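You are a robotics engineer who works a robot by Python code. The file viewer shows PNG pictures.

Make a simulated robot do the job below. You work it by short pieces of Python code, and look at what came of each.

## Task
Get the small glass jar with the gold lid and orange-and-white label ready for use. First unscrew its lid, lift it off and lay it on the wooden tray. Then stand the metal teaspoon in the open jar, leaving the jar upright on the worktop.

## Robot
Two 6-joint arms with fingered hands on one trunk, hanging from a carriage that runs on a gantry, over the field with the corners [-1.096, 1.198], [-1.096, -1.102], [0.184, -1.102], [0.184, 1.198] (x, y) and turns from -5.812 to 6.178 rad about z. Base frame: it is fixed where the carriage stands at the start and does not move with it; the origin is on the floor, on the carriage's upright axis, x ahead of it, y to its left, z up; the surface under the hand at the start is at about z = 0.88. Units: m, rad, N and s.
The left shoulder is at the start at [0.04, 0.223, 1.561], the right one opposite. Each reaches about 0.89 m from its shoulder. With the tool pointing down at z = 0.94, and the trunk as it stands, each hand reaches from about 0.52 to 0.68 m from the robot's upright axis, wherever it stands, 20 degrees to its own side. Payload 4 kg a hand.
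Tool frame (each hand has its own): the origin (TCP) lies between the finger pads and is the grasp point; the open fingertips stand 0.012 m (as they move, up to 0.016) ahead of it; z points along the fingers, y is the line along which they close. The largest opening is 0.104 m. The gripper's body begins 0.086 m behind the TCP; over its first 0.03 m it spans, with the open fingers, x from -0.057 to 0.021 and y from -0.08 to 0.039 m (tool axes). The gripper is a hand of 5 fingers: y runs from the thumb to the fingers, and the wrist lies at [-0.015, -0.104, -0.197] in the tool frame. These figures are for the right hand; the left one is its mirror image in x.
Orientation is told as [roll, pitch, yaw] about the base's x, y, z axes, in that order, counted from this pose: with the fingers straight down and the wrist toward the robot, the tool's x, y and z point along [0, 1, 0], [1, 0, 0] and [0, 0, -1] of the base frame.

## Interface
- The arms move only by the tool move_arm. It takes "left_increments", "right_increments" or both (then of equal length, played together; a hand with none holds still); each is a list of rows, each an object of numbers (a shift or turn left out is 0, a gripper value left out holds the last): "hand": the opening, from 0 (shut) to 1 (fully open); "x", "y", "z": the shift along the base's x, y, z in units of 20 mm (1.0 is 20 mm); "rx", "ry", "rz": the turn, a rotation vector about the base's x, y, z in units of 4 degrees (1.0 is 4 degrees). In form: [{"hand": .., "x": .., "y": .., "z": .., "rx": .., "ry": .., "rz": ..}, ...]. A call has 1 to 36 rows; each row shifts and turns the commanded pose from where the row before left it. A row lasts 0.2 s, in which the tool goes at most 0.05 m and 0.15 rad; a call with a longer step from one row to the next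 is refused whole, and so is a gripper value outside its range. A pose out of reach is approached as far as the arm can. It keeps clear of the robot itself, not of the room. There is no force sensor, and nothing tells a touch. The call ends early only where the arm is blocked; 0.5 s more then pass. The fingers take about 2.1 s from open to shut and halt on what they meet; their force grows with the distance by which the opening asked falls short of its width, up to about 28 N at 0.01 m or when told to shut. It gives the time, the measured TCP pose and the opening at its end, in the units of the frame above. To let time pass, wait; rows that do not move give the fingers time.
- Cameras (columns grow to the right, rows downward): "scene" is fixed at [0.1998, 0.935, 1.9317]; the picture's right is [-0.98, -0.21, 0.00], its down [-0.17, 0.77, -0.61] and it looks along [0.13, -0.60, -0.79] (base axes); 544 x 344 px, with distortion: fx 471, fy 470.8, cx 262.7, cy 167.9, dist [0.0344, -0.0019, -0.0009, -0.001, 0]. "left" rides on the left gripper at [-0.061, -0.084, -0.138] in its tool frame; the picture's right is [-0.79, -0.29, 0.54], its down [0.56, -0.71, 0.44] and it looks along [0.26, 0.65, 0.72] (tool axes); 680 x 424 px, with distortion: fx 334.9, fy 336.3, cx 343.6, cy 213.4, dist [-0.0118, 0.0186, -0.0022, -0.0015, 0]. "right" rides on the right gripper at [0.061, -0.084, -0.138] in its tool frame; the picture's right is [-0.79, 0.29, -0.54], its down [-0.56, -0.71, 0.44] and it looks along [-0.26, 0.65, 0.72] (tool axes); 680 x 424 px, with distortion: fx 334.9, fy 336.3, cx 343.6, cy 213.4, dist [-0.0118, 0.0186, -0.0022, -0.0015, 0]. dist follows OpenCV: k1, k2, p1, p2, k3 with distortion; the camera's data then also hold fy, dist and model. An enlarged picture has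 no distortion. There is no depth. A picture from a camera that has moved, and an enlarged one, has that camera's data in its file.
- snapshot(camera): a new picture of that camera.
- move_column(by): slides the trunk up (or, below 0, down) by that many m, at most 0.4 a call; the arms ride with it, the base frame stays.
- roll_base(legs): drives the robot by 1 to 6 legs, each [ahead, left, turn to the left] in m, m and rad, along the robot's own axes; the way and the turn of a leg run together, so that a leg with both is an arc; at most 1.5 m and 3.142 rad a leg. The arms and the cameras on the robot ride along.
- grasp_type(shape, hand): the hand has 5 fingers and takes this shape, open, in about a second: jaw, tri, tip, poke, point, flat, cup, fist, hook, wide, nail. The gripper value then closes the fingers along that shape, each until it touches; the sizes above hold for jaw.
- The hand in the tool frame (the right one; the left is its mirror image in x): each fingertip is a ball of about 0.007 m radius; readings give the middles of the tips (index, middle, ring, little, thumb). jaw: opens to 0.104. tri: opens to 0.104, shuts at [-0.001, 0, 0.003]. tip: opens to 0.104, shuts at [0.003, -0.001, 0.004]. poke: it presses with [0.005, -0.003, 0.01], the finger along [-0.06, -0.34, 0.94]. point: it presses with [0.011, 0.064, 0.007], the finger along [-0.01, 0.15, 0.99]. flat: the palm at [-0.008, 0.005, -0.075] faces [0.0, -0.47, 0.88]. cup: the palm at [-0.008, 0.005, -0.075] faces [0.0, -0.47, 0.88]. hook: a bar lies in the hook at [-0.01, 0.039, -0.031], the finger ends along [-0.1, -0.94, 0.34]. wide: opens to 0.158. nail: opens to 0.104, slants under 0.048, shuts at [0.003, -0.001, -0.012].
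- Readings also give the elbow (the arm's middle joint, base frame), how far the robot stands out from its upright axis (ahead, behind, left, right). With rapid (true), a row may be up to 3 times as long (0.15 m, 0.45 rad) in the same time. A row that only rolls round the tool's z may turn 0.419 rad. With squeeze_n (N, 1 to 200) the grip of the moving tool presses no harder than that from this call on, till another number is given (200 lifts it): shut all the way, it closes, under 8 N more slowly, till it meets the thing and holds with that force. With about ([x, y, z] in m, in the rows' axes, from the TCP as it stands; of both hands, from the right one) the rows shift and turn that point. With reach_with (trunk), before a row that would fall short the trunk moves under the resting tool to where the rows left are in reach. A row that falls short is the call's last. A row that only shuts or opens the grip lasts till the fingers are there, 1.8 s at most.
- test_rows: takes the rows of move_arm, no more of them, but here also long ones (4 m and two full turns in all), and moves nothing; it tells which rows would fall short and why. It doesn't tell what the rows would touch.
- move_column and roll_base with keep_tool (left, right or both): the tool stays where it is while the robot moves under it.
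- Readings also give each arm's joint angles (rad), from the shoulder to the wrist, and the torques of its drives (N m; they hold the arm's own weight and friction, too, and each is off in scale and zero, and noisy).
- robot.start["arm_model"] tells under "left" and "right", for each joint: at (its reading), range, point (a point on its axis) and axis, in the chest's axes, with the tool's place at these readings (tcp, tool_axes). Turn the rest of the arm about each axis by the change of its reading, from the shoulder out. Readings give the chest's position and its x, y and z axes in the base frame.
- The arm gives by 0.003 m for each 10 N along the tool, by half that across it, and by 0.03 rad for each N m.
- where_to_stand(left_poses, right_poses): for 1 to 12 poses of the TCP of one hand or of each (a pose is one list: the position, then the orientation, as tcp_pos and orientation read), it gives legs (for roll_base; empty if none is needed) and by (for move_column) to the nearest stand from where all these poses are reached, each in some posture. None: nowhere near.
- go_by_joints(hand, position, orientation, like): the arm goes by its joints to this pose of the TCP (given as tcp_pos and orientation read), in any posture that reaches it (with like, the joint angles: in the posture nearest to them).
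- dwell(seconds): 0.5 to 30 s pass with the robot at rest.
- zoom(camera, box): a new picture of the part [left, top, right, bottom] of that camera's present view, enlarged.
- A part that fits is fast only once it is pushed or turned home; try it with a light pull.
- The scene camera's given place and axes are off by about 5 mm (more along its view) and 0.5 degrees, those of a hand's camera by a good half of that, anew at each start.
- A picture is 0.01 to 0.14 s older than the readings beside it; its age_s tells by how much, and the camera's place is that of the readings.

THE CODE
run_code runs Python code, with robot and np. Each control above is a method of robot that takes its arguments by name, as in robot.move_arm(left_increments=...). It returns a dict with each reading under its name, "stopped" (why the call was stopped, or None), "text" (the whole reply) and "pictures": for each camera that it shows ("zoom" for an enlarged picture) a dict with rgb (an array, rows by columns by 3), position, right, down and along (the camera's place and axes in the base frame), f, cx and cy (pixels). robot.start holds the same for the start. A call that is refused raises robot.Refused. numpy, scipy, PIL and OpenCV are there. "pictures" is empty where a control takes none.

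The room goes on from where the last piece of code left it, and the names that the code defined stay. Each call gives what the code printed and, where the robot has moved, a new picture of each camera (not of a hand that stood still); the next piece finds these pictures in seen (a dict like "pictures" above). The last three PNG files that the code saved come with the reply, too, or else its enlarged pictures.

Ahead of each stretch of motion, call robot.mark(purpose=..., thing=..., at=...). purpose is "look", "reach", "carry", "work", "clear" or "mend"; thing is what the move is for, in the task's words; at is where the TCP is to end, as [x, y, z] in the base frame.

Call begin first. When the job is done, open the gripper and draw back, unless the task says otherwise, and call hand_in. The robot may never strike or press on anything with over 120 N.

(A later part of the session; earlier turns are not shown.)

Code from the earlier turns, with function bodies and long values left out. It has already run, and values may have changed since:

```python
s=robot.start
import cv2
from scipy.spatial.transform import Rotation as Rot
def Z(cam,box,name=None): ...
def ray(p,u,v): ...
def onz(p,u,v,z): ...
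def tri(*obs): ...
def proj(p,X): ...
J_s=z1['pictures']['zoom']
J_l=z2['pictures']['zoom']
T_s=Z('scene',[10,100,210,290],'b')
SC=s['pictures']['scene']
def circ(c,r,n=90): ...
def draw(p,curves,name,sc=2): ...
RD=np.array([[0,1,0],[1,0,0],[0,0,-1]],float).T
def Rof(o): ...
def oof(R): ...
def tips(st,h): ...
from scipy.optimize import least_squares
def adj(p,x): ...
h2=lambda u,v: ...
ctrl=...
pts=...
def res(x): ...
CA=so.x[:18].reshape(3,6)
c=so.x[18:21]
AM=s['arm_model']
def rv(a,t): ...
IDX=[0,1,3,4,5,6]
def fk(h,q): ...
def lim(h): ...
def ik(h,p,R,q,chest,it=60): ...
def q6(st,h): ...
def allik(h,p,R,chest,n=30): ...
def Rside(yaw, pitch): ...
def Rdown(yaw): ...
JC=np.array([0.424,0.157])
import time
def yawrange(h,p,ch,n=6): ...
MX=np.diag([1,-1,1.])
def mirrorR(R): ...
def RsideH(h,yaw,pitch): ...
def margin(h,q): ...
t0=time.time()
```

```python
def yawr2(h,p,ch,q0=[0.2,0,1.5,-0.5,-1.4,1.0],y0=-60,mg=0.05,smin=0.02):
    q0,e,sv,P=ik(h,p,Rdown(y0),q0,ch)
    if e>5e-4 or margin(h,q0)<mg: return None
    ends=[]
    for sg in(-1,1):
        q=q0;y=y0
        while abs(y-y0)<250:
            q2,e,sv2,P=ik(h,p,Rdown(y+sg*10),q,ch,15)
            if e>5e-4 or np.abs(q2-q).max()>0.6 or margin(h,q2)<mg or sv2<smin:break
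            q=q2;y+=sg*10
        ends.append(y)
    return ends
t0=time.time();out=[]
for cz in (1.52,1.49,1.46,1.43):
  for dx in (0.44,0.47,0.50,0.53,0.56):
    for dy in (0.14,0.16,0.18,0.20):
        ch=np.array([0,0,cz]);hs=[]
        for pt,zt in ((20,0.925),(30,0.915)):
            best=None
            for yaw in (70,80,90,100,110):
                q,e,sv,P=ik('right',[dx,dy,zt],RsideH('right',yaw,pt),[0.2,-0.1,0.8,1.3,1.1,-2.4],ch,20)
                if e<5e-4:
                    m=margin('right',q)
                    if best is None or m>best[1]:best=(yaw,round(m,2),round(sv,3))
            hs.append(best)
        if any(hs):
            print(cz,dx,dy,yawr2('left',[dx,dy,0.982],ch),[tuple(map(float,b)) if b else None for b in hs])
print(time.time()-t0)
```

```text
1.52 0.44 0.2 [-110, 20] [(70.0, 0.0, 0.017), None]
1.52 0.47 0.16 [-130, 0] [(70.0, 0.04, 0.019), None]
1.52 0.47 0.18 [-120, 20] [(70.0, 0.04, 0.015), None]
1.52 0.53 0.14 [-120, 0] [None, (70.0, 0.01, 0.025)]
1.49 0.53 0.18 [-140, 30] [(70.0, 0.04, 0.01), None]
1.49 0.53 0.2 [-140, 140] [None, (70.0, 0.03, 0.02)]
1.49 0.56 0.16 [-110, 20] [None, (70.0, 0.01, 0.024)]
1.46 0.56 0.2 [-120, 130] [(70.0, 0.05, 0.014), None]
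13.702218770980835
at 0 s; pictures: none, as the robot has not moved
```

```python
t0=time.time()
for cz,dx,dy in ((1.49,0.47,0.15),(1.47,0.50,0.15),(1.47,0.50,0.18),(1.44,0.54,0.16)):
    ch=np.array([0,0,cz]);print(cz,dx,dy,yawr2('left',[dx,dy,0.982],ch))
    for pt,zt in ((20,0.925),(30,0.915)):
        for yaw in (75,90,105,120):
            print('   ',pt,yaw,[(np.round(q,2).tolist(),round(float(sv),3)) for q,sv,P in allik('right',[dx,dy,zt],RsideH('right',yaw,pt),ch,14)])
print(time.time()-t0)
```

```text
1.49 0.47 0.15 [-110, -10]
    20 75 []
    20 90 [([0.15, -0.35, 1.01, 1.22, -0.66, -0.47], 0.053), ([0.21, -0.34, 0.52, -1.31, 0.64, 1.95], 0.045)]
    20 105 [([0.37, -0.29, 0.73, 1.27, -0.87, -0.56], 0.037)]
    20 120 []
    30 75 []
    30 90 [([0.16, -0.35, 0.66, -1.58, 0.5, 2.1], 0.044)]
    30 105 [([0.29, -0.35, 0.9, 0.96, -0.82, -0.43], 0.058), ([0.35, -0.28, 0.42, -1.68, 0.72, 2.11], 0.038)]
    30 120 []
1.47 0.5 0.15 [-110, -10]
    20 75 []
    20 90 [([0.21, -0.36, 1.0, 1.16, -0.66, -0.38], 0.054), ([0.27, -0.33, 0.51, -1.36, 0.62, 2.03], 0.044)]
    20 105 [([0.45, -0.28, 0.69, 1.27, -0.87, -0.52], 0.033)]
    20 120 []
    30 75 []
    30 90 []
    30 105 [([0.36, -0.35, 0.86, 0.95, -0.83, -0.38], 0.055), ([0.43, -0.27, 0.37, -1.69, 0.72, 2.16], 0.034)]
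    30 120 []
1.47 0.5 0.18 [-110, 10]
    20 75 []
    20 90 [([0.26, -0.4, 0.91, 1.18, -0.61, -0.45], 0.046), ([0.33, -0.38, 0.4, -1.25, 0.59, 1.9], 0.034)]
    20 105 [([0.56, -0.31, 0.46, 1.37, -0.8, -0.66], 0.009)]
    20 120 []
    30 75 []
    30 90 []
    30 105 [([0.42, -0.39, 0.75, 0.96, -0.76, -0.42], 0.044), ([0.52, -0.32, 0.19, -1.56, 0.65, 2.0], 0.018)]
    30 120 []
1.44 0.54 0.16 [-110, 0]
    20 75 []
    20 90 [([0.32, -0.38, 0.95, 1.08, -0.65, -0.29], 0.052), ([0.38, -0.34, 0.46, -1.4, 0.59, 2.11], 0.039)]
    20 105 [([0.61, -0.29, 0.52, 1.31, -0.84, -0.53], 0.015)]
    20 120 []
    30 75 []
    30 90 [([0.33, -0.34, 0.6, -1.73, 0.48, 2.32], 0.039)]
    30 105 [([0.49, -0.36, 0.75, 0.94, -0.81, -0.33], 0.045), ([0.59, -0.28, 0.21, -1.65, 0.69, 2.15], 0.02)]
    30 120 []
18.12813949584961
at 0 s; pictures: none, as the robot has not moved
```

```python
t0=time.time()
for cz in (1.56,1.54,1.52,1.50,1.48,1.46):
  for dx in (0.42,0.45,0.48,0.51,0.54,0.57):
    for dy in (0.13,0.15,0.17,0.19):
        ch=np.array([0,0,cz]);hs=[]
        for pt,zt in ((20,0.927),(30,0.917)):
            best=None
            for yaw in (80,88,96,104):
                q,e,sv,P=ik('right',[dx,dy,zt],RsideH('right',yaw,pt),[0.25,-0.33,0.9,1.15,-0.7,-0.45],ch,15)
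                if e<5e-4:
                    m=margin('right',q)
                    if best is None or min(m,sv*2)>min(best[1],best[2]*2):best=(yaw,round(m,2),round(sv,3))
            hs.append(best)
        if any(hs):
            yr=yawr2('left',[dx,dy,0.982],ch,mg=0.03,smin=0.015)
            if yr and yr[1]-yr[0]>=130: print(cz,dx,dy,yr,[tuple(map(float,b)) if b else None for b in hs])
print(time.time()-t0)
```

```text
1.56 0.42 0.13 [-180, -10] [(80.0, 0.13, 0.026), (96.0, 0.1, 0.039)]
1.56 0.42 0.15 [-140, 0] [(80.0, 0.12, 0.018), (96.0, 0.08, 0.032)]
1.56 0.42 0.17 [-140, 10] [None, (96.0, 0.06, 0.022)]
1.56 0.42 0.19 [-130, 40] [None, (88.0, 0.02, 0.016)]
1.56 0.45 0.13 [-180, -10] [None, (88.0, 0.1, 0.028)]
1.56 0.45 0.15 [-180, 10] [None, (80.0, 0.06, 0.019)]
1.56 0.45 0.17 [-180, 30] [None, (80.0, 0.06, 0.008)]
1.56 0.48 0.13 [-140, 0] [None, (80.0, 0.12, 0.01)]
1.54 0.42 0.17 [-120, 10] [(88.0, 0.07, 0.031), (104.0, 0.05, 0.037)]
1.54 0.42 0.19 [-120, 20] [(88.0, 0.05, 0.022), (104.0, 0.03, 0.026)]
1.54 0.45 0.13 [-180, -10] [(88.0, 0.14, 0.03), (96.0, 0.09, 0.043)]
1.54 0.45 0.15 [-140, 0] [(80.0, 0.09, 0.024), (96.0, 0.07, 0.036)]
1.54 0.45 0.17 [-140, 20] [(80.0, 0.08, 0.016), (96.0, 0.05, 0.027)]
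1.54 0.45 0.19 [-130, 40] [None, (96.0, 0.04, 0.011)]
1.54 0.48 0.13 [-160, -10] [(80.0, 0.14, 0.016), (88.0, 0.09, 0.031)]
1.54 0.48 0.15 [-170, 10] [None, (88.0, 0.07, 0.023)]
1.54 0.48 0.17 [-180, 30] [None, (80.0, 0.03, 0.015)]
1.54 0.51 0.13 [-130, 0] [None, (80.0, 0.09, 0.014)]
1.52 0.42 0.19 [-110, 20] [(104.0, 0.06, 0.027), None]
1.52 0.45 0.17 [-120, 10] [(96.0, 0.08, 0.029), (104.0, 0.04, 0.039)]
1.52 0.45 0.19 [-120, 30] [(96.0, 0.07, 0.016), (104.0, 0.02, 0.027)]
1.52 0.48 0.13 [-180, -10] [(88.0, 0.12, 0.033), (96.0, 0.09, 0.045)]
1.52 0.48 0.15 [-180, 0] [(80.0, 0.07, 0.028), (96.0, 0.06, 0.038)]
1.52 0.48 0.17 [-180, 20] [(80.0, 0.06, 0.02), (96.0, 0.04, 0.028)]
1.52 0.48 0.19 [-140, 40] [(80.0, 0.06, 0.007), (96.0, 0.03, 0.012)]
1.52 0.51 0.13 [-140, 0] [(80.0, 0.13, 0.019), (88.0, 0.08, 0.033)]
1.52 0.51 0.15 [-140, 10] [(80.0, 0.12, 0.005), (88.0, 0.06, 0.024)]
1.52 0.51 0.17 [-140, 30] [None, (88.0, 0.05, 0.01)]
1.52 0.51 0.19 [-140, 140] [None, (80.0, 0.03, 0.001)]
1.52 0.54 0.13 [-120, 10] [None, (80.0, 0.08, 0.016)]
1.5 0.45 0.19 [-110, 20] [(104.0, 0.06, 0.028), None]
1.5 0.48 0.17 [-120, 10] [(96.0, 0.07, 0.03), (104.0, 0.04, 0.037)]
1.5 0.48 0.19 [-120, 30] [(96.0, 0.06, 0.018), (104.0, 0.02, 0.024)]
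1.5 0.51 0.13 [-150, -10] [(80.0, 0.08, 0.035), (96.0, 0.08, 0.044)]
1.5 0.51 0.15 [-150, 10] [(80.0, 0.06, 0.03), (96.0, 0.06, 0.036)]
1.5 0.51 0.17 [-160, 20] [(80.0, 0.04, 0.023), (96.0, 0.04, 0.026)]
1.5 0.51 0.19 [-160, 60] [(80.0, 0.04, 0.012), (96.0, 0.03, 0.004)]
1.5 0.54 0.15 [-120, 20] [(80.0, 0.11, 0.008), (88.0, 0.06, 0.022)]
1.5 0.54 0.17 [-120, 40] [None, (88.0, 0.06, 0.001)]
1.48 0.48 0.19 [-110, 20] [(104.0, 0.06, 0.026), None]
1.48 0.51 0.15 [-130, 0] [(96.0, 0.1, 0.037), (104.0, 0.07, 0.041)]
1.48 0.51 0.17 [-120, 10] [(96.0, 0.07, 0.028), (104.0, 0.05, 0.031)]
1.48 0.51 0.19 [-120, 40] [(96.0, 0.06, 0.014), (104.0, 0.03, 0.014)]
1.48 0.54 0.13 [-130, 0] [(80.0, 0.07, 0.036), (96.0, 0.09, 0.04)]
1.48 0.54 0.15 [-130, 10] [(88.0, 0.09, 0.026), (96.0, 0.06, 0.032)]
1.48 0.54 0.17 [-130, 30] [(80.0, 0.03, 0.023), (96.0, 0.05, 0.018)]
1.48 0.54 0.19 [-130, 140] [(80.0, 0.03, 0.012), None]
1.48 0.57 0.15 [-110, 20] [None, (88.0, 0.06, 0.014)]
1.46 0.51 0.19 [-110, 30] [(104.0, 0.06, 0.016), None]
1.46 0.54 0.13 [-140, -10] [(96.0, 0.12, 0.04), (104.0, 0.1, 0.041)]
1.46 0.54 0.15 [-140, 0] [(96.0, 0.1, 0.033), (104.0, 0.08, 0.032)]
1.46 0.54 0.17 [-140, 20] [(96.0, 0.08, 0.022), (104.0, 0.06, 0.017)]
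1.46 0.54 0.19 [-140, 50] [(88.0, 0.01, 0.029), None]
1.46 0.57 0.15 [-120, 20] [(80.0, 0.05, 0.029), (96.0, 0.07, 0.02)]
1.46 0.57 0.17 [-120, 40] [(80.0, 0.03, 0.021), None]
1.46 0.57 0.19 [-120, 120] [(80.0, 0.03, 0.007), None]
17.844255208969116
at 0 s; pictures: none, as the robot has not moved
```

```python
def Rins(psi,a): return Rot.from_euler('z',psi,degrees=True).as_matrix()@Rot.from_euler('x',a,degrees=True).as_matrix()@RD
f=lambda h,S:[(np.round(q,2).tolist(),round(float(sv),3)) for q,sv,P in S]
for ch in ([-0.05,0.02,1.51],[0.06,0.02,1.51],[0.06,0.10,1.51]):
    ch=np.array(ch);print('chest',ch)
    for yaw in (-40,0): print(' tray',yaw,f('left',allik('left',[0.68,0.24,0.90],Rdown(yaw),ch,8)))
    print(' spoon',f('left',allik('left',[0.465,0.455,0.885],Rdown(0),ch,8)))
    for a in (65,80):
        for psi in (-30,-60,-90,-120,-150):
            print(' ins',a,psi,f('left',allik('left',[*JC,1.02],Rins(psi,a),ch,8)))
```

```text
chest [-0.05  0.02  1.51]
 tray -40 []
 tray 0 []
 spoon [([0.21, 0.33, 1.08, 0.48, -0.68, -0.24], 0.084)]
 ins 65 -30 []
 ins 65 -60 [([-0.3, -0.16, 1.59, -2.11, 0.18, 0.6], 0.011)]
 ins 65 -90 [([-0.24, -0.06, 1.91, 0.93, -0.83, -2.38], 0.094), ([-0.22, 0.08, 1.52, -1.71, 0.67, 0.28], 0.072)]
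 ins 65 -120 [([-0.03, 0.2, 1.71, 1.37, -1.25, -2.63], 0.111), ([0.01, 0.23, 1.27, -1.6, 1.22, 0.08], 0.113)]
 ins 65 -150 [([0.3, 0.21, 1.29, 1.42, -1.79, -2.92], 0.094)]
 ins 80 -30 [([-0.19, -0.36, 1.26, -2.49, -0.6, 0.78], 0.097)]
 ins 80 -60 [([-0.34, -0.34, 1.81, 1.11, -0.21, -2.92], 0.032), ([-0.31, -0.38, 1.47, -0.73, 0.27, -1.16], 0.051)]
 ins 80 -90 [([-0.27, 0.02, 1.81, 1.4, -0.65, -2.9], 0.065), ([-0.24, -0.0, 1.39, -1.26, 0.68, -0.39], 0.082)]
 ins 80 -120 [([-0.0, 0.19, 1.12, -1.35, 1.24, -0.32], 0.104)]
 ins 80 -150 [([0.4, 0.23, 0.56, -1.64, 1.79, -0.54], 0.059)]
chest [0.06 0.02 1.51]
 tray -40 [([0.7, 0.04, 0.51, 0.63, -0.8, -1.07], 0.026)]
 tray 0 [([0.49, -0.08, 0.75, -0.15, -0.6, 0.11], 0.07)]
 spoon [([-0.18, 0.42, 1.46, 0.47, -0.65, -0.07], 0.093)]
 ins 65 -30 []
 ins 65 -60 [([-0.62, -0.35, 1.74, -1.44, 0.25, -0.27], 0.032)]
 ins 65 -90 [([-0.56, -0.05, 2.13, 1.03, -0.79, -2.5], 0.085), ([-0.53, 0.07, 1.73, -1.59, 0.64, 0.11], 0.071)]
 ins 65 -120 [([-0.36, 0.27, 1.99, 1.43, -1.15, -2.65], 0.102), ([-0.32, 0.28, 1.56, -1.53, 1.14, 0.06], 0.118)]
 ins 65 -150 [([-0.05, 0.29, 1.71, 1.53, -1.72, -2.83], 0.127), ([-0.02, 0.3, 1.27, -1.66, 1.7, -0.1], 0.12)]
 ins 80 -30 []
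 ins 80 -60 []
 ins 80 -90 [([-0.53, -0.02, 1.59, -1.17, 0.72, -0.54], 0.091)]
 ins 80 -120 [([-0.32, 0.23, 1.41, -1.29, 1.19, -0.36], 0.118)]
 ins 80 -150 [([0.0, 0.28, 1.08, -1.51, 1.75, -0.4], 0.104)]
chest [0.06 0.1  1.51]
 tray -40 [([0.67, -0.09, 0.55, 0.46, -0.75, -0.92], 0.036)]
 tray 0 [([0.51, -0.21, 0.65, -0.41, -0.55, 0.33], 0.054)]
 spoon [([-0.2, 0.23, 1.56, 0.23, -0.72, -0.0], 0.111)]
 ins 65 -30 []
 ins 65 -60 []
 ins 65 -90 [([-0.54, -0.18, 1.72, -1.81, 0.67, 0.08], 0.071), ([-0.56, -0.4, 2.09, 0.85, -0.91, -2.68], 0.099)]
 ins 65 -120 [([-0.35, -0.05, 2.01, 1.13, -1.29, -2.66], 0.109)]
 ins 65 -150 [([-0.06, 0.05, 1.76, 1.29, -1.77, -2.8], 0.136)]
 ins 80 -30 []
 ins 80 -60 []
 ins 80 -90 [([-0.54, -0.24, 1.56, -1.36, 0.73, -0.58], 0.085)]
 ins 80 -120 [([-0.33, 0.04, 1.45, -1.48, 1.16, -0.33], 0.116)]
 ins 80 -150 [([-0.02, 0.13, 1.16, -1.63, 1.68, -0.34], 0.113)]
at 0 s; pictures: none, as the robot has not moved
```

```python
from scipy.spatial.transform import Slerp
def interp(p0,R0_,p1,R1,n):
    sl=Slerp([0,1],Rot.from_matrix([R0_,R1]))
    return [(np.array(p0)+(np.array(p1)-p0)*t,sl(t).as_matrix()) for t in np.linspace(0,1,n+1)[1:]]
def trace(h,poses,q,ch,pr=True):
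    for p,R in poses:
        q2,e,sv,P=ik(h,p,R,q,ch,40)
        if pr:print(np.round(p,3),np.round(q2,2),'e%.4f sv%.3f dq%.2f'%(e,sv,np.abs(q2-q).max()))
        q=q2
    return q
ch=np.array([-0.052,0.015,1.52]);off=ch-[0,0,1.56]
pr0=np.array(s['right_tcp_pos'])+off
RH=RsideH('right',85,20);pH=np.array([*JC,0.938])+0.005*np.array([0.087,1,0])
pre=pH-0.085*RH[:,2]
print(pre,oof(RH))
print(f('right',allik('right',pr0,Rdown(0),ch,30)))
q=trace('right',interp(pr0,Rdown(0),pre,RH,12)+interp(pre,RH,pH,RH,4),q6(s,'right'),ch)
print(f('right',allik('right',pre,RH,ch,30)))
print(f('right',allik('right',pH,RH,ch,30)))
```

```text
[0.4175 0.0824 0.9671] [ 1.2217  0.     -0.0873]
[([0.69, -0.31, 0.5, 2.59, 0.63, -2.66], 0.027)]
[0.556 0.059 0.944] [ 0.55 -0.29  0.72  2.78  0.65 -2.81] e0.0000 sv0.060 dq0.28
[0.543 0.062 0.946] [ 0.46 -0.27  0.84  2.86  0.64 -2.91] e0.0309 sv0.077 dq0.12
[0.531 0.064 0.948] [ 0.39 -0.25  0.93  2.86  0.64 -3.  ] e0.0912 sv0.086 dq0.09
[0.518 0.066 0.95 ] [ 0.32 -0.23  1.02  2.86  0.64 -3.  ] e0.1363 sv0.092 dq0.08
[0.506 0.068 0.952] [ 0.25 -0.2   1.09  2.86  0.64 -3.  ] e0.1825 sv0.094 dq0.08
[0.493 0.07  0.954] [ 0.19 -0.17  1.17  2.86  0.63 -3.  ] e0.2305 sv0.095 dq0.07
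[0.48  0.072 0.956] [ 0.13 -0.13  1.24  2.86  0.63 -3.  ] e0.2799 sv0.096 dq0.07
[0.468 0.074 0.959] [ 0.08 -0.1   1.32  2.86  0.64 -3.  ] e0.3306 sv0.098 dq0.07
[0.455 0.076 0.961] [ 0.02 -0.06  1.39  2.86  0.65 -3.  ] e0.3823 sv0.101 dq0.08
[0.443 0.078 0.963] [-0.03 -0.01  1.47  2.86  0.66 -3.  ] e0.4350 sv0.104 dq0.08
[0.43  0.08  0.965] [-0.08  0.03  1.56  2.86  0.68 -3.  ] e0.4883 sv0.108 dq0.09
[0.417 0.082 0.967] [-0.12  0.09  1.65  2.86  0.72 -3.  ] e0.5420 sv0.113 dq0.09
[0.419 0.102 0.96 ] [-0.12  0.04  1.5   2.86  0.55 -3.  ] e0.5233 sv0.092 dq0.16
[0.421 0.122 0.953] [-0.12  0.03  1.13  2.86  0.14 -3.  ] e0.5289 sv0.028 dq0.42
[0.423 0.142 0.945] [ 0.12 -0.33  1.03  1.3  -0.6  -0.5 ] e0.0001 sv0.049 dq2.50
[0.424 0.162 0.938] [ 0.18 -0.34  0.91  1.39 -0.57 -0.61] e0.0001 sv0.039 dq0.12
[([0.01, -0.26, 1.29, 1.18, -0.71, -0.29], 0.068), ([0.05, -0.23, 0.84, -1.42, 0.66, 2.19], 0.063)]
[([0.18, -0.34, 0.91, 1.39, -0.57, -0.61], 0.039), ([0.26, -0.36, 0.39, -1.06, 0.61, 1.71], 0.035)]
at 0 s; pictures: none, as the robot has not moved
```

```python
SCa=adj(SC,CA[0])
B=Z('scene',[90,0,330,150],'a')
Ba=adj(B,CA[0])
for uv in [(268,57),(268,38),(135,62),(187,62)]: print(uv,onz(SCa,*uv,0.88))
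HP_R=np.array([[0.011,0.058,0.01],[0,-0.06,0.01],[-0.055,0.055,-0.012],[-0.031,0.059,0.007],[0.061,-0.084,-0.138],[-0.015,-0.104,-0.197]])
def jpath(h,qa,qb,ch,n=10):
    for t in np.linspace(0,1,n+1):
        q=qa+(qb-qa)*t;x,R,P,A=fk(h,q);J=np.vstack([np.cross(A,x-P).T,0.3*A.T]);W=x+ch+HP_R@R.T
        print(np.round(x+ch,3),np.round(np.degrees(oof(R))),'minz %.3f maxy %.3f det %.4f'%(W[:,2].min(),W[:,1].max(),np.linalg.det(J)))
ch0=np.array([-0.052,0.015,1.56])
for tgt in ([0.40,0.0,1.04],):
    qb=ik('right',tgt,RH,[0,-0.2,1.3,1.2,-0.7,-0.3],ch0)[0];print(qb)
    jpath('right',q6(s,'right'),qb,ch0)
```

```text
(268, 57) [ 0.4569 -0.3419  0.88  ]
(268, 38) [ 0.4778 -0.4447  0.88  ]
(135, 62) [ 0.8952 -0.2232  0.88  ]
(187, 62) [ 0.7223 -0.2598  0.88  ]
[-0.1053 -0.1189  1.5656  1.1742 -0.8072 -0.1025]
[0.569 0.059 0.98 ] [ 0.  0. -0.] minz 0.970 maxy 0.120 det 0.0002
[0.594 0.044 0.983] [  7. -10.  -8.] minz 0.962 maxy 0.103 det 0.0002
[0.61  0.032 0.992] [ 16. -18. -15.] minz 0.964 maxy 0.084 det 0.0002
[0.615 0.023 1.006] [ 27. -24. -20.] minz 0.973 maxy 0.063 det 0.0002
[0.609 0.017 1.021] [ 38. -27. -24.] minz 0.986 maxy 0.043 det 0.0001
[0.593 0.015 1.034] [ 48. -28. -25.] minz 1.000 maxy 0.043 det -0.0000
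[0.566 0.015 1.044] [ 57. -26. -24.] minz 1.013 maxy 0.043 det -0.0002
[0.532 0.015 1.05 ] [ 63. -23. -20.] minz 1.022 maxy 0.042 det -0.0004
[0.491 0.013 1.05 ] [ 67. -17. -15.] minz 1.023 maxy 0.037 det -0.0006
[0.447 0.009 1.046] [ 69. -10. -10.] minz 1.009 maxy 0.028 det -0.0007
[0.4  0.   1.04] [70.  0. -5.] minz 0.992 maxy 0.015 det -0.0008
at 0 s; pictures: a.png
```

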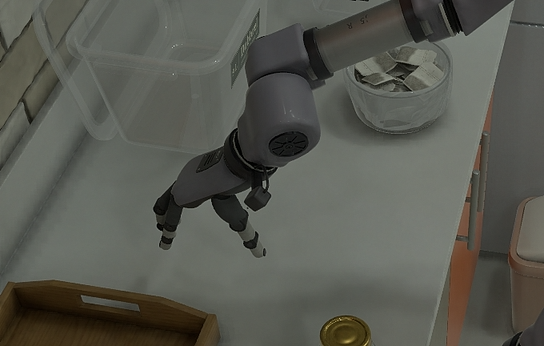

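```python
def show(r):
    print('t',r['t'],'stopped',r['stopped'],'base',r['robot x, y, heading'],'chest',r['chest position'])
    for h in('left','right'): print(h,r[h+'_tcp_pos'],np.round(np.degrees(r[h+'_orientation']),1),'w',r[h+'_width'],'q',r[h+'_joint angles'])
robot.mark(purpose='reach',thing='small glass jar',at=[0.424,0.162,0.938])
r=robot.roll_base(legs=[[-0.052,0.015,0]]);show(r)
tg=pH-0.14*RH[:,2]+[0,0,0.04]
qb=ik('right',tg,RH,[0,-0.2,1.3,1.2,-0.7,-0.3],np.array(r['chest position']))[0];print(tg,qb)
r=robot.go_by_joints(hand='right',position=tg.tolist(),orientation=oof(RH).tolist(),like=np.insert(qb,2,0).tolist());show(r)
if r['stopped'] is None:
    r=robot.move_column(by=1.52-r['chest position'][2]);show(r)
    r=robot.grasp_type(shape='tri',hand='left');show(r);print(r['left_fingertips'])
```

```text
t 1.3 stopped None base [-0.0537, 0.0134, 0.002] chest [-0.0496, 0.0145, 1.5616]
left [0.2138, 0.3796, 1.1059] [-0.1 -0.1 -0.1] w 0.1038 q [-0.916, 0.812, 0.0, 2.323, 0.01, -0.759, 0.805]
right [0.5726, 0.0593, 0.9813] [ 0.  -0.1 -0.1] w 0.1038 q [0.721, -0.316, 0.0, 0.445, 2.564, 0.604, -2.623]
[0.413  0.0309 1.0259] [-0.0509 -0.1774  1.447   1.1707 -0.7711 -0.1799]
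t 4.5 stopped None base [-0.054, 0.0135, 0.002] chest [-0.0499, 0.0146, 1.5621]
left [0.2134, 0.3797, 1.1059] [-0.1 -0.1 -0.1] w 0.1038 q [-0.915, 0.808, 0.0, 2.323, 0.012, -0.759, 0.799]
right [0.4129, 0.0304, 1.0253] [69.7  0.1 -4.9] w 0.1038 q [-0.049, -0.178, 0.0, 1.447, 1.162, -0.773, -0.175]
t 5.6 stopped None base [-0.054, 0.0135, 0.002] chest [-0.0508, 0.0154, 1.5203]
left [0.2139, 0.3797, 1.0648] [-0.1 -0.1 -0.1] w 0.1038 q [-0.916, 0.813, 0.0, 2.323, 0.009, -0.757, 0.806]
right [0.4134, 0.0322, 0.9837] [69.7  0.  -4.9] w 0.1038 q [-0.049, -0.178, 0.0, 1.447, 1.162, -0.773, -0.176]
t 6.5 stopped None base [-0.054, 0.0135, 0.002] chest [-0.0508, 0.0154, 1.5203]
left [0.214, 0.3798, 1.0647] [-0.1 -0.1 -0.1] w 0.1039 q [-0.916, 0.813, 0.0, 2.323, 0.009, -0.757, 0.806]
right [0.4135, 0.032, 0.9836] [69.7  0.  -4.9] w 0.1038 q [-0.049, -0.178, 0.0, 1.447, 1.162, -0.773, -0.176]
[[-0.0114, 0.0575, 0.003], [0.01, 0.059, 0.004], [0.0266, -0.0065, -0.0509], [0.0422, -0.0099, -0.0571], [0.0004, -0.0589, 0.0025]]
at 7 s; pictures: scene, right, left
```

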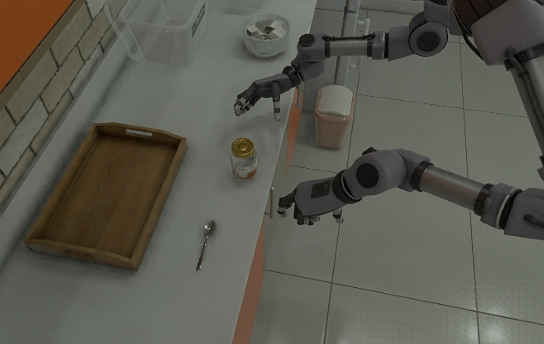

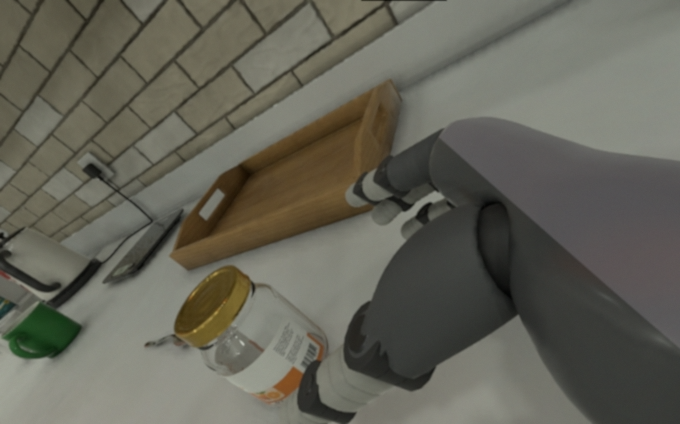

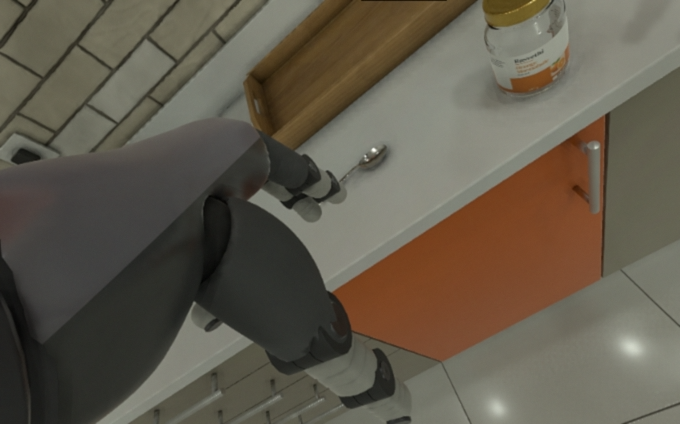

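```python
R1=seen['right'];L1=seen['left'];st1=r
J_r=Z('right',[160,255,350,415])
cs=[circ(c,0.029),circ(c-[0,0,0.013],0.029),circ([c[0],c[1],0.887],0.0355),circ([c[0],c[1],0.95],0.036)]
draw(adj(J_r,CA[2]),cs,'a')
H_l=Z('scene',[265,160,365,235]);draw(adj(H_l,CA[0]),[t[None] for t in tips(r,'left')],'b')
H_r=Z('scene',[220,55,320,130]);draw(adj(H_r,CA[0]),[t[None] for t in tips(r,'right')],'c')
```

```text
at 7 s; pictures: a.png, b.png, c.png
```

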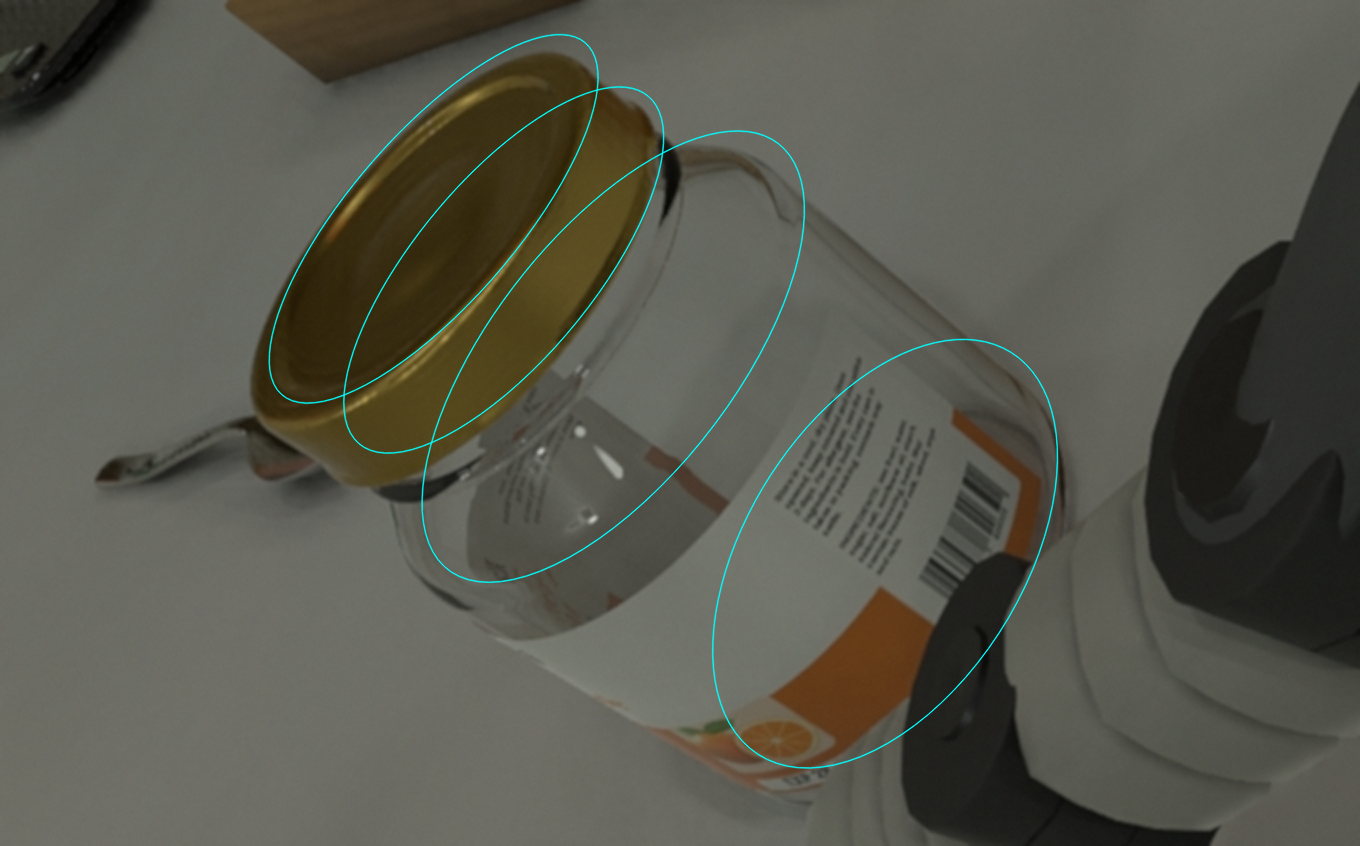

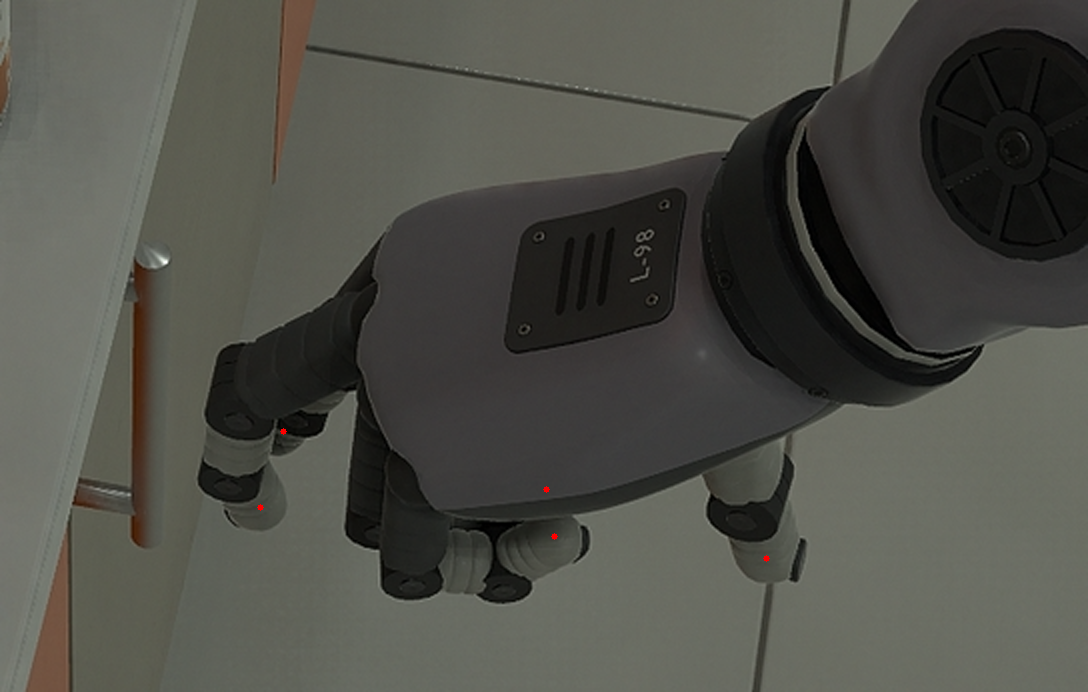

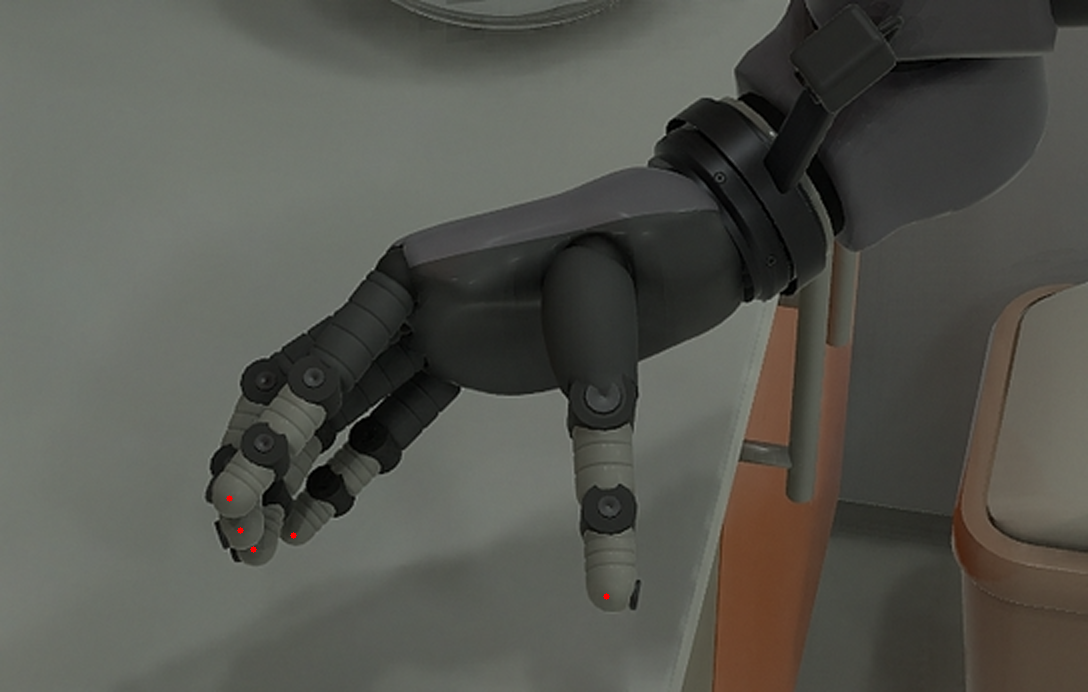

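```python
def adjc(p,x):  # correction in the camera's own axes
    Rc=np.stack([p['right'],p['down'],p['along']],1);q=dict(p)
    q['position']=np.array(p['position'])+Rc@x[:3];Rn=Rc@Rot.from_rotvec(x[3:6]).as_matrix()
    q['right'],q['down'],q['along']=Rn.T;return q
def goldmask(p,seed):
    im=cv2.GaussianBlur(p['rgb'],(0,0),0.7).astype(float);m=((im[...,0]-im[...,2])/(im[...,0]+5)>0.42)&(im[...,1]/(im[...,0]+1)>0.70)
    m=cv2.morphologyEx(m.astype(np.uint8),cv2.MORPH_OPEN,np.ones((3,3),np.uint8))
    m=cv2.morphologyEx(m,cv2.MORPH_CLOSE,np.ones((5,5),np.uint8))
    n,lab=cv2.connectedComponents(m);return lab==lab[int(seed[1]),int(seed[0])]
DIR=np.stack([np.cos(np.linspace(0,2*np.pi,24,endpoint=False)),np.sin(np.linspace(0,2*np.pi,24,endpoint=False))])
def supp(m): v,u=np.nonzero(m);return (np.stack([u,v],1)@DIR).max(0)+0.5
def lidpts(L): x,y,z,r_,h=L;return np.vstack([circ([x,y,z],r_-0.0015,60),circ([x,y,z-0.0015],r_,60),circ([x,y,z-h],r_,60)])
sil=[(0,J_s,supp(goldmask(J_s,(261,113)))),(1,J_l,supp(goldmask(J_l,(325,107)))),(2,J_r,supp(goldmask(J_r,(215,115))))]
tr1,tl1=tips(st1,'right'),tips(st1,'left')
ctrl2=ctrl+[(0,H_l,h2(766,559),tl1[4]),(0,H_l,h2(260,506),tl1[1]),(0,H_r,h2(609,590),tr1[4]),(0,H_r,h2(236,494),tr1[0])]
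pts2={k:v for k,v in pts.items() if k!='lid'}
pts2['end']=pts['end']+[(2,J_r,*h2(99,481))]
pts2['nlb']=[(0,T_s,283,311),(2,J_r,*h2(326,82))]
def bundle(ctrl,pts,sil,L0_):
    names=list(pts)
    x0=np.concatenate([np.zeros(18),L0_]+[tri(*[o[1:] for o in pts[n]])[0] for n in names])
    def res(x):
        r=[]
        for i,sc in enumerate((1,.6,.6)):
            r+=list(x[6*i:6*i+3]/(0.004*sc))+list(x[6*i+3:6*i+6]/(0.007*sc))
        for i,p,uv,X in ctrl:
            d=np.linalg.norm(X-p['position']); r+=list((proj(adjc(p,x[6*i:6*i+6]),X)[0]-uv)/p['f']*d/0.0012)
        for i,p,sp in sil:
            d=np.linalg.norm(x[18:21]-p['position']); r+=list(((proj(adjc(p,x[6*i:6*i+6]),lidpts(x[18:23]))@DIR).max(0)-sp)/p['f']*d/0.0015)
        for k,n in enumerate(names):
            X=x[23+3*k:26+3*k]
            for i,p,u,v in pts[n]:
                d=np.linalg.norm(X-p['position']); r+=list((proj(adjc(p,x[6*i:6*i+6]),X)[0]-(u,v))/p['f']*d/(0.0012 if n in('tip','neck','end') else 0.002))
        return np.array(r)
    so=least_squares(res,x0,loss='soft_l1',x_scale=0.001);print('cost',so.cost);print(so.x[:18].reshape(3,6));print('lid',so.x[18:23])
    P={n:so.x[23+3*k:26+3*k] for k,n in enumerate(names)}
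    for n in P:print(n,P[n])
    return so.x[:18].reshape(3,6),so.x[18:23],P
CC,LID,PT=bundle(ctrl2,pts2,sil,[0.424,0.157,0.985,0.029,0.013])
def jarcs(L): return [circ(L[:3]-[0,0,0.0015],L[3]),circ(L[:3]-[0,0,L[4]],L[3]),circ([L[0],L[1],0.887],0.0355),circ([L[0],L[1],0.948],0.036)]
draw(adjc(J_r,CC[2]),jarcs(LID),'a');draw(adjc(J_l,CC[1]),jarcs(LID),'b');draw(adjc(J_s,CC[0]),jarcs(LID),'c')
```

```text
cost 14.587749006402367
[[ 0.0003 -0.003   0.0027  0.0027 -0.0021  0.0077]
 [ 0.0003  0.0006 -0.0039 -0.      0.0009  0.0034]
 [-0.0023 -0.0004  0.0012  0.0013 -0.0005  0.0009]]
lid [0.4246 0.157  0.9864 0.0296 0.0144]
tip [0.4657 0.3375 0.8901]
neck [0.465  0.3836 0.8907]
end [0.4639 0.4763 0.8807]
nrt [0.6101 0.1059 0.9206]
nrb [0.6079 0.1066 0.8769]
frt [0.8821 0.109  0.9243]
flt [0.8823 0.506  0.9218]
nlb [0.6078 0.5056 0.8798]
at 7 s; pictures: a.png, b.png, c.png
```

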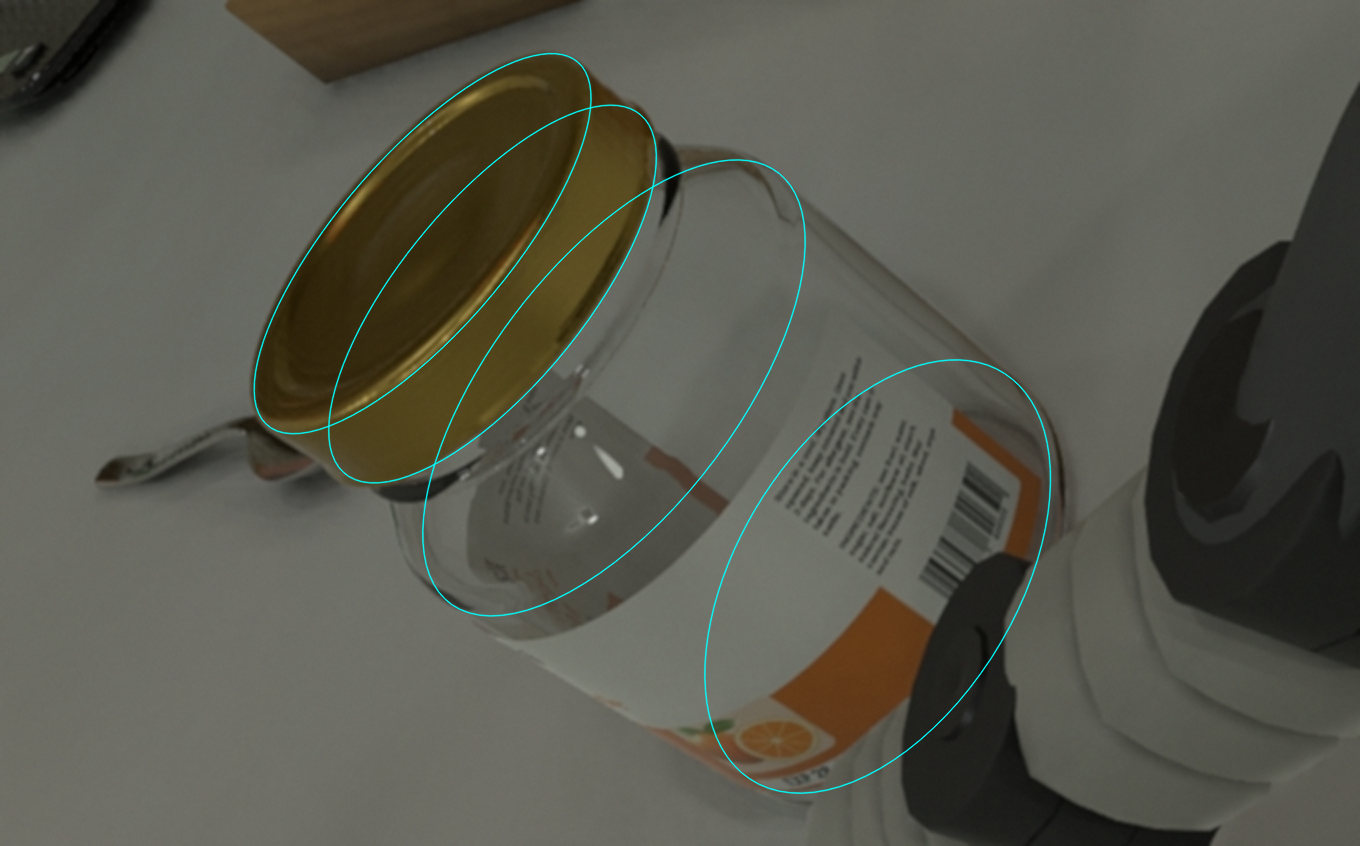

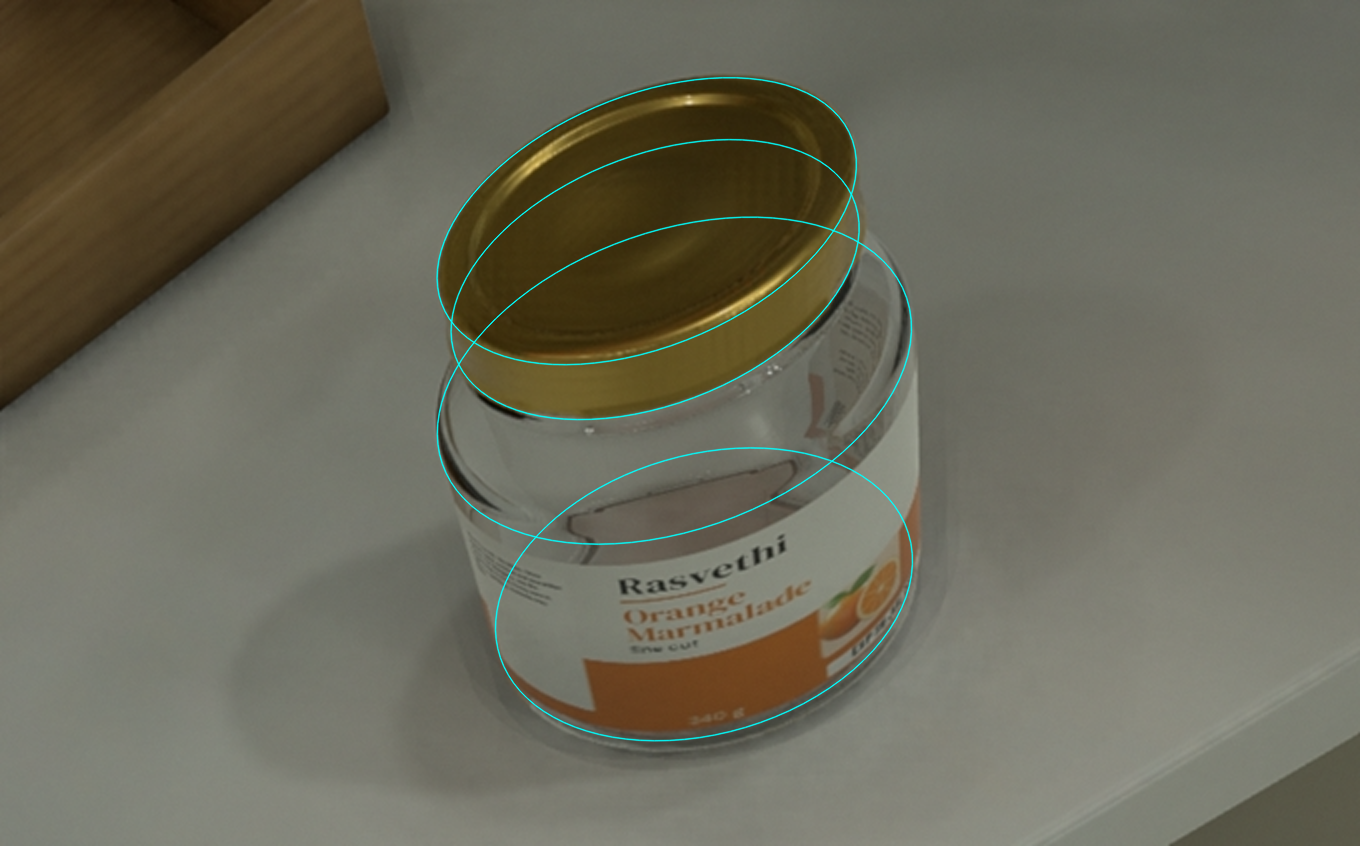

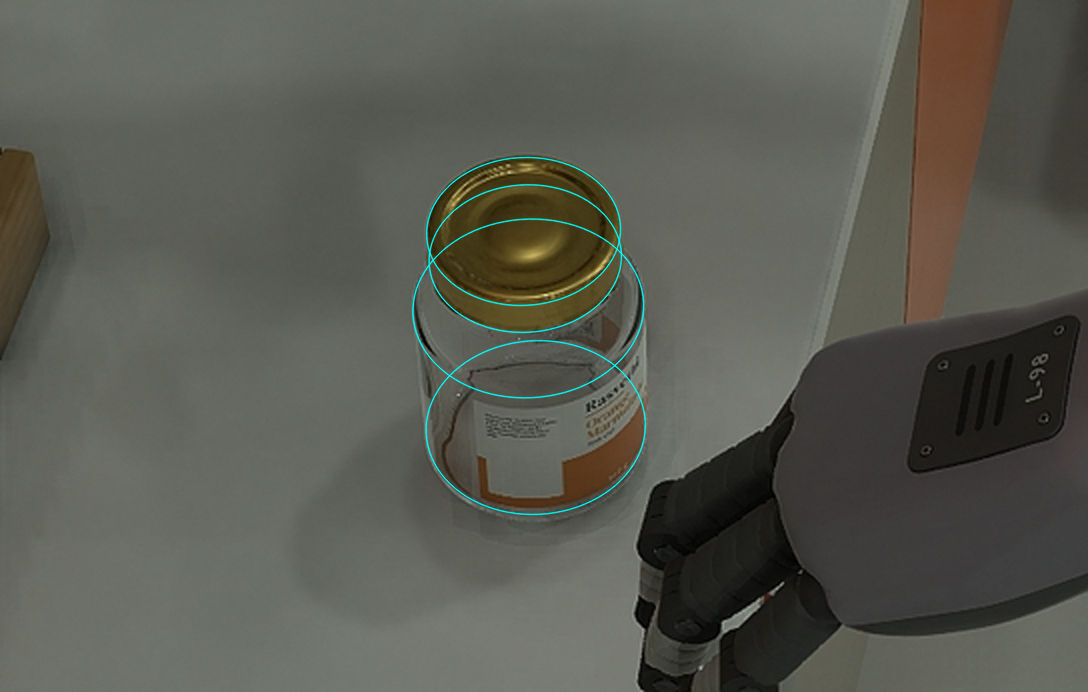

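```python
def pose(st,h): return np.array(st[h+'_tcp_pos']),Rof(st[h+'_orientation'])
def mkrows(p0,R0_,poses,hands=None):
    rows=[];p,R=np.array(p0),R0_
    for i,(p1,R1) in enumerate(poses):
        d=(np.array(p1)-p)/0.02;w=np.degrees(Rot.from_matrix(R1@R.T).as_rotvec())/4
        row=dict(zip(('x','y','z','rx','ry','rz'),[round(float(v),5) for v in np.r_[d,w]]))
        if hands is not None and hands[i] is not None: row['hand']=float(hands[i])
        rows.append(row);p,R=np.array(p1),R1
    return rows
def ease(n,ramp=3):
    v=np.minimum(1,np.minimum(np.arange(1,n+1),np.arange(n,0,-1))/(ramp+0.0));return np.cumsum(v)/v.sum()
def bez(P,t):
    P=[np.array(x,float) for x in P]
    while len(P)>1:P=[a+(b-a)*t for a,b in zip(P[:-1],P[1:])]
    return P[0]
def line(p0,R0_,p1,R1,n,ramp=3,via=()):
    sl=Slerp([0,1],Rot.from_matrix([R0_,R1]))
    return [(bez([p0,*via,p1],t),sl(min(t,1)).as_matrix()) for t in ease(n,ramp)]
def maxstep(rows): return max(np.linalg.norm([r.get(k,0) for k in 'xyz'])*0.02 for r in rows),max(np.radians(4*np.linalg.norm([r.get(k,0) for k in('rx','ry','rz')])) for r in rows)
JC=LID[:2].copy();ch=np.array(st1['chest position'])
print(yawr2('left',[*JC,0.985],ch,mg=0.02,smin=0.012),yawr2('left',[*JC,1.03],ch,mg=0.02,smin=0.012))
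pH=np.array([*JC,0.938])+0.004*np.array([0.087,1,0])
pr,Rr=pose(st1,'right');pl,Rl=pose(st1,'left')
N=22
Lp=line(pl,Rl,[*JC,1.025],Rdown(-160),N,3,via=[[0.40,0.30,1.08],[*JC,1.07]])
Rp=line(pr,Rr,pH,RH,10,3);Rp+= [Rp[-1]]*(N-10)
rowsL=mkrows(pl,Rl,Lp,[0.74]+[None]*(N-1));rowsR=mkrows(pr,Rr,Rp,[None]*12+[0]+[None]*(N-13))
print(maxstep(rowsL),maxstep(rowsR))
trace('left',Lp,q6(st1,'left'),ch);trace('right',Rp[:10],q6(st1,'right'),ch)
print(robot.test_rows(left_increments=rowsL,right_increments=rowsR)['text'])
```

```text
[-180, 0] [-110, -10]
(np.float64(0.027788929011388692), np.float64(0.13952654297922557)) (np.float64(0.017165336074775817), np.float64(0.0006122873725242649))
[0.223 0.376 1.065] [-0.87  0.79  2.32  0.09 -0.77  0.69] e0.0000 sv0.037 dq0.11
[0.241 0.367 1.067] [-0.78  0.76  2.32  0.23 -0.82  0.49] e0.0000 sv0.045 dq0.20
[0.265 0.354 1.069] [-0.64  0.71  2.31  0.42 -0.9   0.23] e0.0001 sv0.057 dq0.27
[0.287 0.34  1.07 ] [-0.51  0.66  2.28  0.57 -1.   -0.01] e0.0001 sv0.066 dq0.23
[0.307 0.326 1.071] [-0.39  0.6   2.24  0.69 -1.12 -0.21] e0.0000 sv0.074 dq0.21
[0.325 0.311 1.071] [-0.27  0.53  2.19  0.77 -1.24 -0.4 ] e0.0000 sv0.081 dq0.18
[0.342 0.296 1.071] [-0.17  0.46  2.14  0.83 -1.36 -0.56] e0.0000 sv0.088 dq0.16
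[0.356 0.282 1.071] [-0.07  0.39  2.07  0.86 -1.48 -0.71] e0.0000 sv0.096 dq0.15
[0.368 0.267 1.07 ] [ 0.01  0.33  2.    0.88 -1.59 -0.85] e0.0000 sv0.103 dq0.14
[0.379 0.252 1.069] [ 0.09  0.26  1.93  0.88 -1.69 -0.99] e0.0000 sv0.111 dq0.14
[0.389 0.238 1.067] [ 0.17  0.2   1.85  0.86 -1.79 -1.12] e0.0000 sv0.118 dq0.13
[0.397 0.225 1.065] [ 0.23  0.14  1.77  0.83 -1.87 -1.25] e0.0000 sv0.123 dq0.13
[0.404 0.212 1.063] [ 0.3   0.09  1.69  0.79 -1.95 -1.38] e0.0000 sv0.128 dq0.13
[0.41  0.201 1.06 ] [ 0.35  0.03  1.6   0.74 -2.01 -1.52] e0.0036 sv0.129 dq0.14
[0.414 0.19  1.056] [ 0.41 -0.01  1.51  0.68 -2.01 -1.66] e0.0241 sv0.128 dq0.14
[0.418 0.181 1.052] [ 0.46 -0.06  1.41  0.61 -2.01 -1.81] e0.0405 sv0.122 dq0.14
[0.421 0.173 1.048] [ 0.5  -0.09  1.32  0.53 -2.01 -1.95] e0.0524 sv0.114 dq0.15
[0.422 0.166 1.043] [ 0.54 -0.13  1.22  0.44 -2.01 -2.1 ] e0.0596 sv0.106 dq0.15
[0.424 0.161 1.037] [ 0.58 -0.16  1.12  0.35 -2.01 -2.26] e0.0621 sv0.097 dq0.15
[0.424 0.158 1.031] [ 0.61 -0.19  1.03  0.26 -2.01 -2.41] e0.0601 sv0.089 dq0.15
[0.425 0.157 1.027] [ 0.63 -0.21  0.97  0.2  -2.01 -2.51] e0.0565 sv0.084 dq0.10
[0.425 0.157 1.025] [ 0.64 -0.22  0.94  0.16 -2.01 -2.56] e0.0541 sv0.081 dq0.05
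[0.414 0.037 0.982] [-0.04 -0.19  1.43  1.16 -0.76 -0.19] e0.0001 sv0.076 dq0.02
[0.415 0.048 0.978] [-0.03 -0.21  1.39  1.16 -0.75 -0.22] e0.0000 sv0.074 dq0.03
[0.416 0.064 0.972] [-0.01 -0.23  1.35  1.17 -0.73 -0.25] e0.0000 sv0.072 dq0.05
[0.418 0.08  0.966] [ 0.01 -0.26  1.29  1.18 -0.71 -0.29] e0.0000 sv0.068 dq0.05
[0.419 0.097 0.961] [ 0.03 -0.28  1.23  1.19 -0.68 -0.34] e0.0000 sv0.064 dq0.06
[0.421 0.113 0.955] [ 0.06 -0.3   1.17  1.22 -0.66 -0.39] e0.0000 sv0.059 dq0.06
[0.422 0.129 0.949] [ 0.09 -0.31  1.1   1.26 -0.63 -0.45] e0.0000 sv0.054 dq0.07
[0.423 0.145 0.944] [ 0.13 -0.33  1.01  1.31 -0.6  -0.52] e0.0000 sv0.047 dq0.08
[0.424 0.156 0.94 ] [ 0.16 -0.33  0.95  1.36 -0.58 -0.58] e0.0000 sv0.042 dq0.06
[0.425 0.161 0.938] [ 0.17 -0.33  0.92  1.39 -0.57 -0.61] e0.0000 sv0.040 dq0.04
left hand would fall short: row 15, 16, 17, 18, 19, 20, 21 (row 15: joint 5 at its end (1 is at the shoulder); short by 0.012 m and 0.14 rad; the last pose is in reach with the trunk moved by 0.05 m; with reach_with the robot looks for a place from which the rows are in reach)
right hand would fall short: row 3, 4, 5, 6, 7, 8, 9, 10 (row 3: the arm would meet the robot's body; short by 0.017 m and 0.0 rad; no clear posture reaches the last pose from here; with reach_with the robot looks for a place from which the rows are in reach)
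left fingertips at the last pose, as now bent (base frame): [[0.366, 0.147, 1.022], [0.373, 0.127, 1.021], [0.44, 0.134, 1.076], [0.449, 0.12, 1.081], [0.48, 0.177, 1.023]]
right fingertips at the last pose, as now bent (base frame): [[0.483, 0.161, 0.947], [0.483, 0.155, 0.927], [0.482, 0.144, 0.909], [0.476, 0.12, 0.892], [0.366, 0.167, 0.938]]
at 7 s; pictures: scene
```

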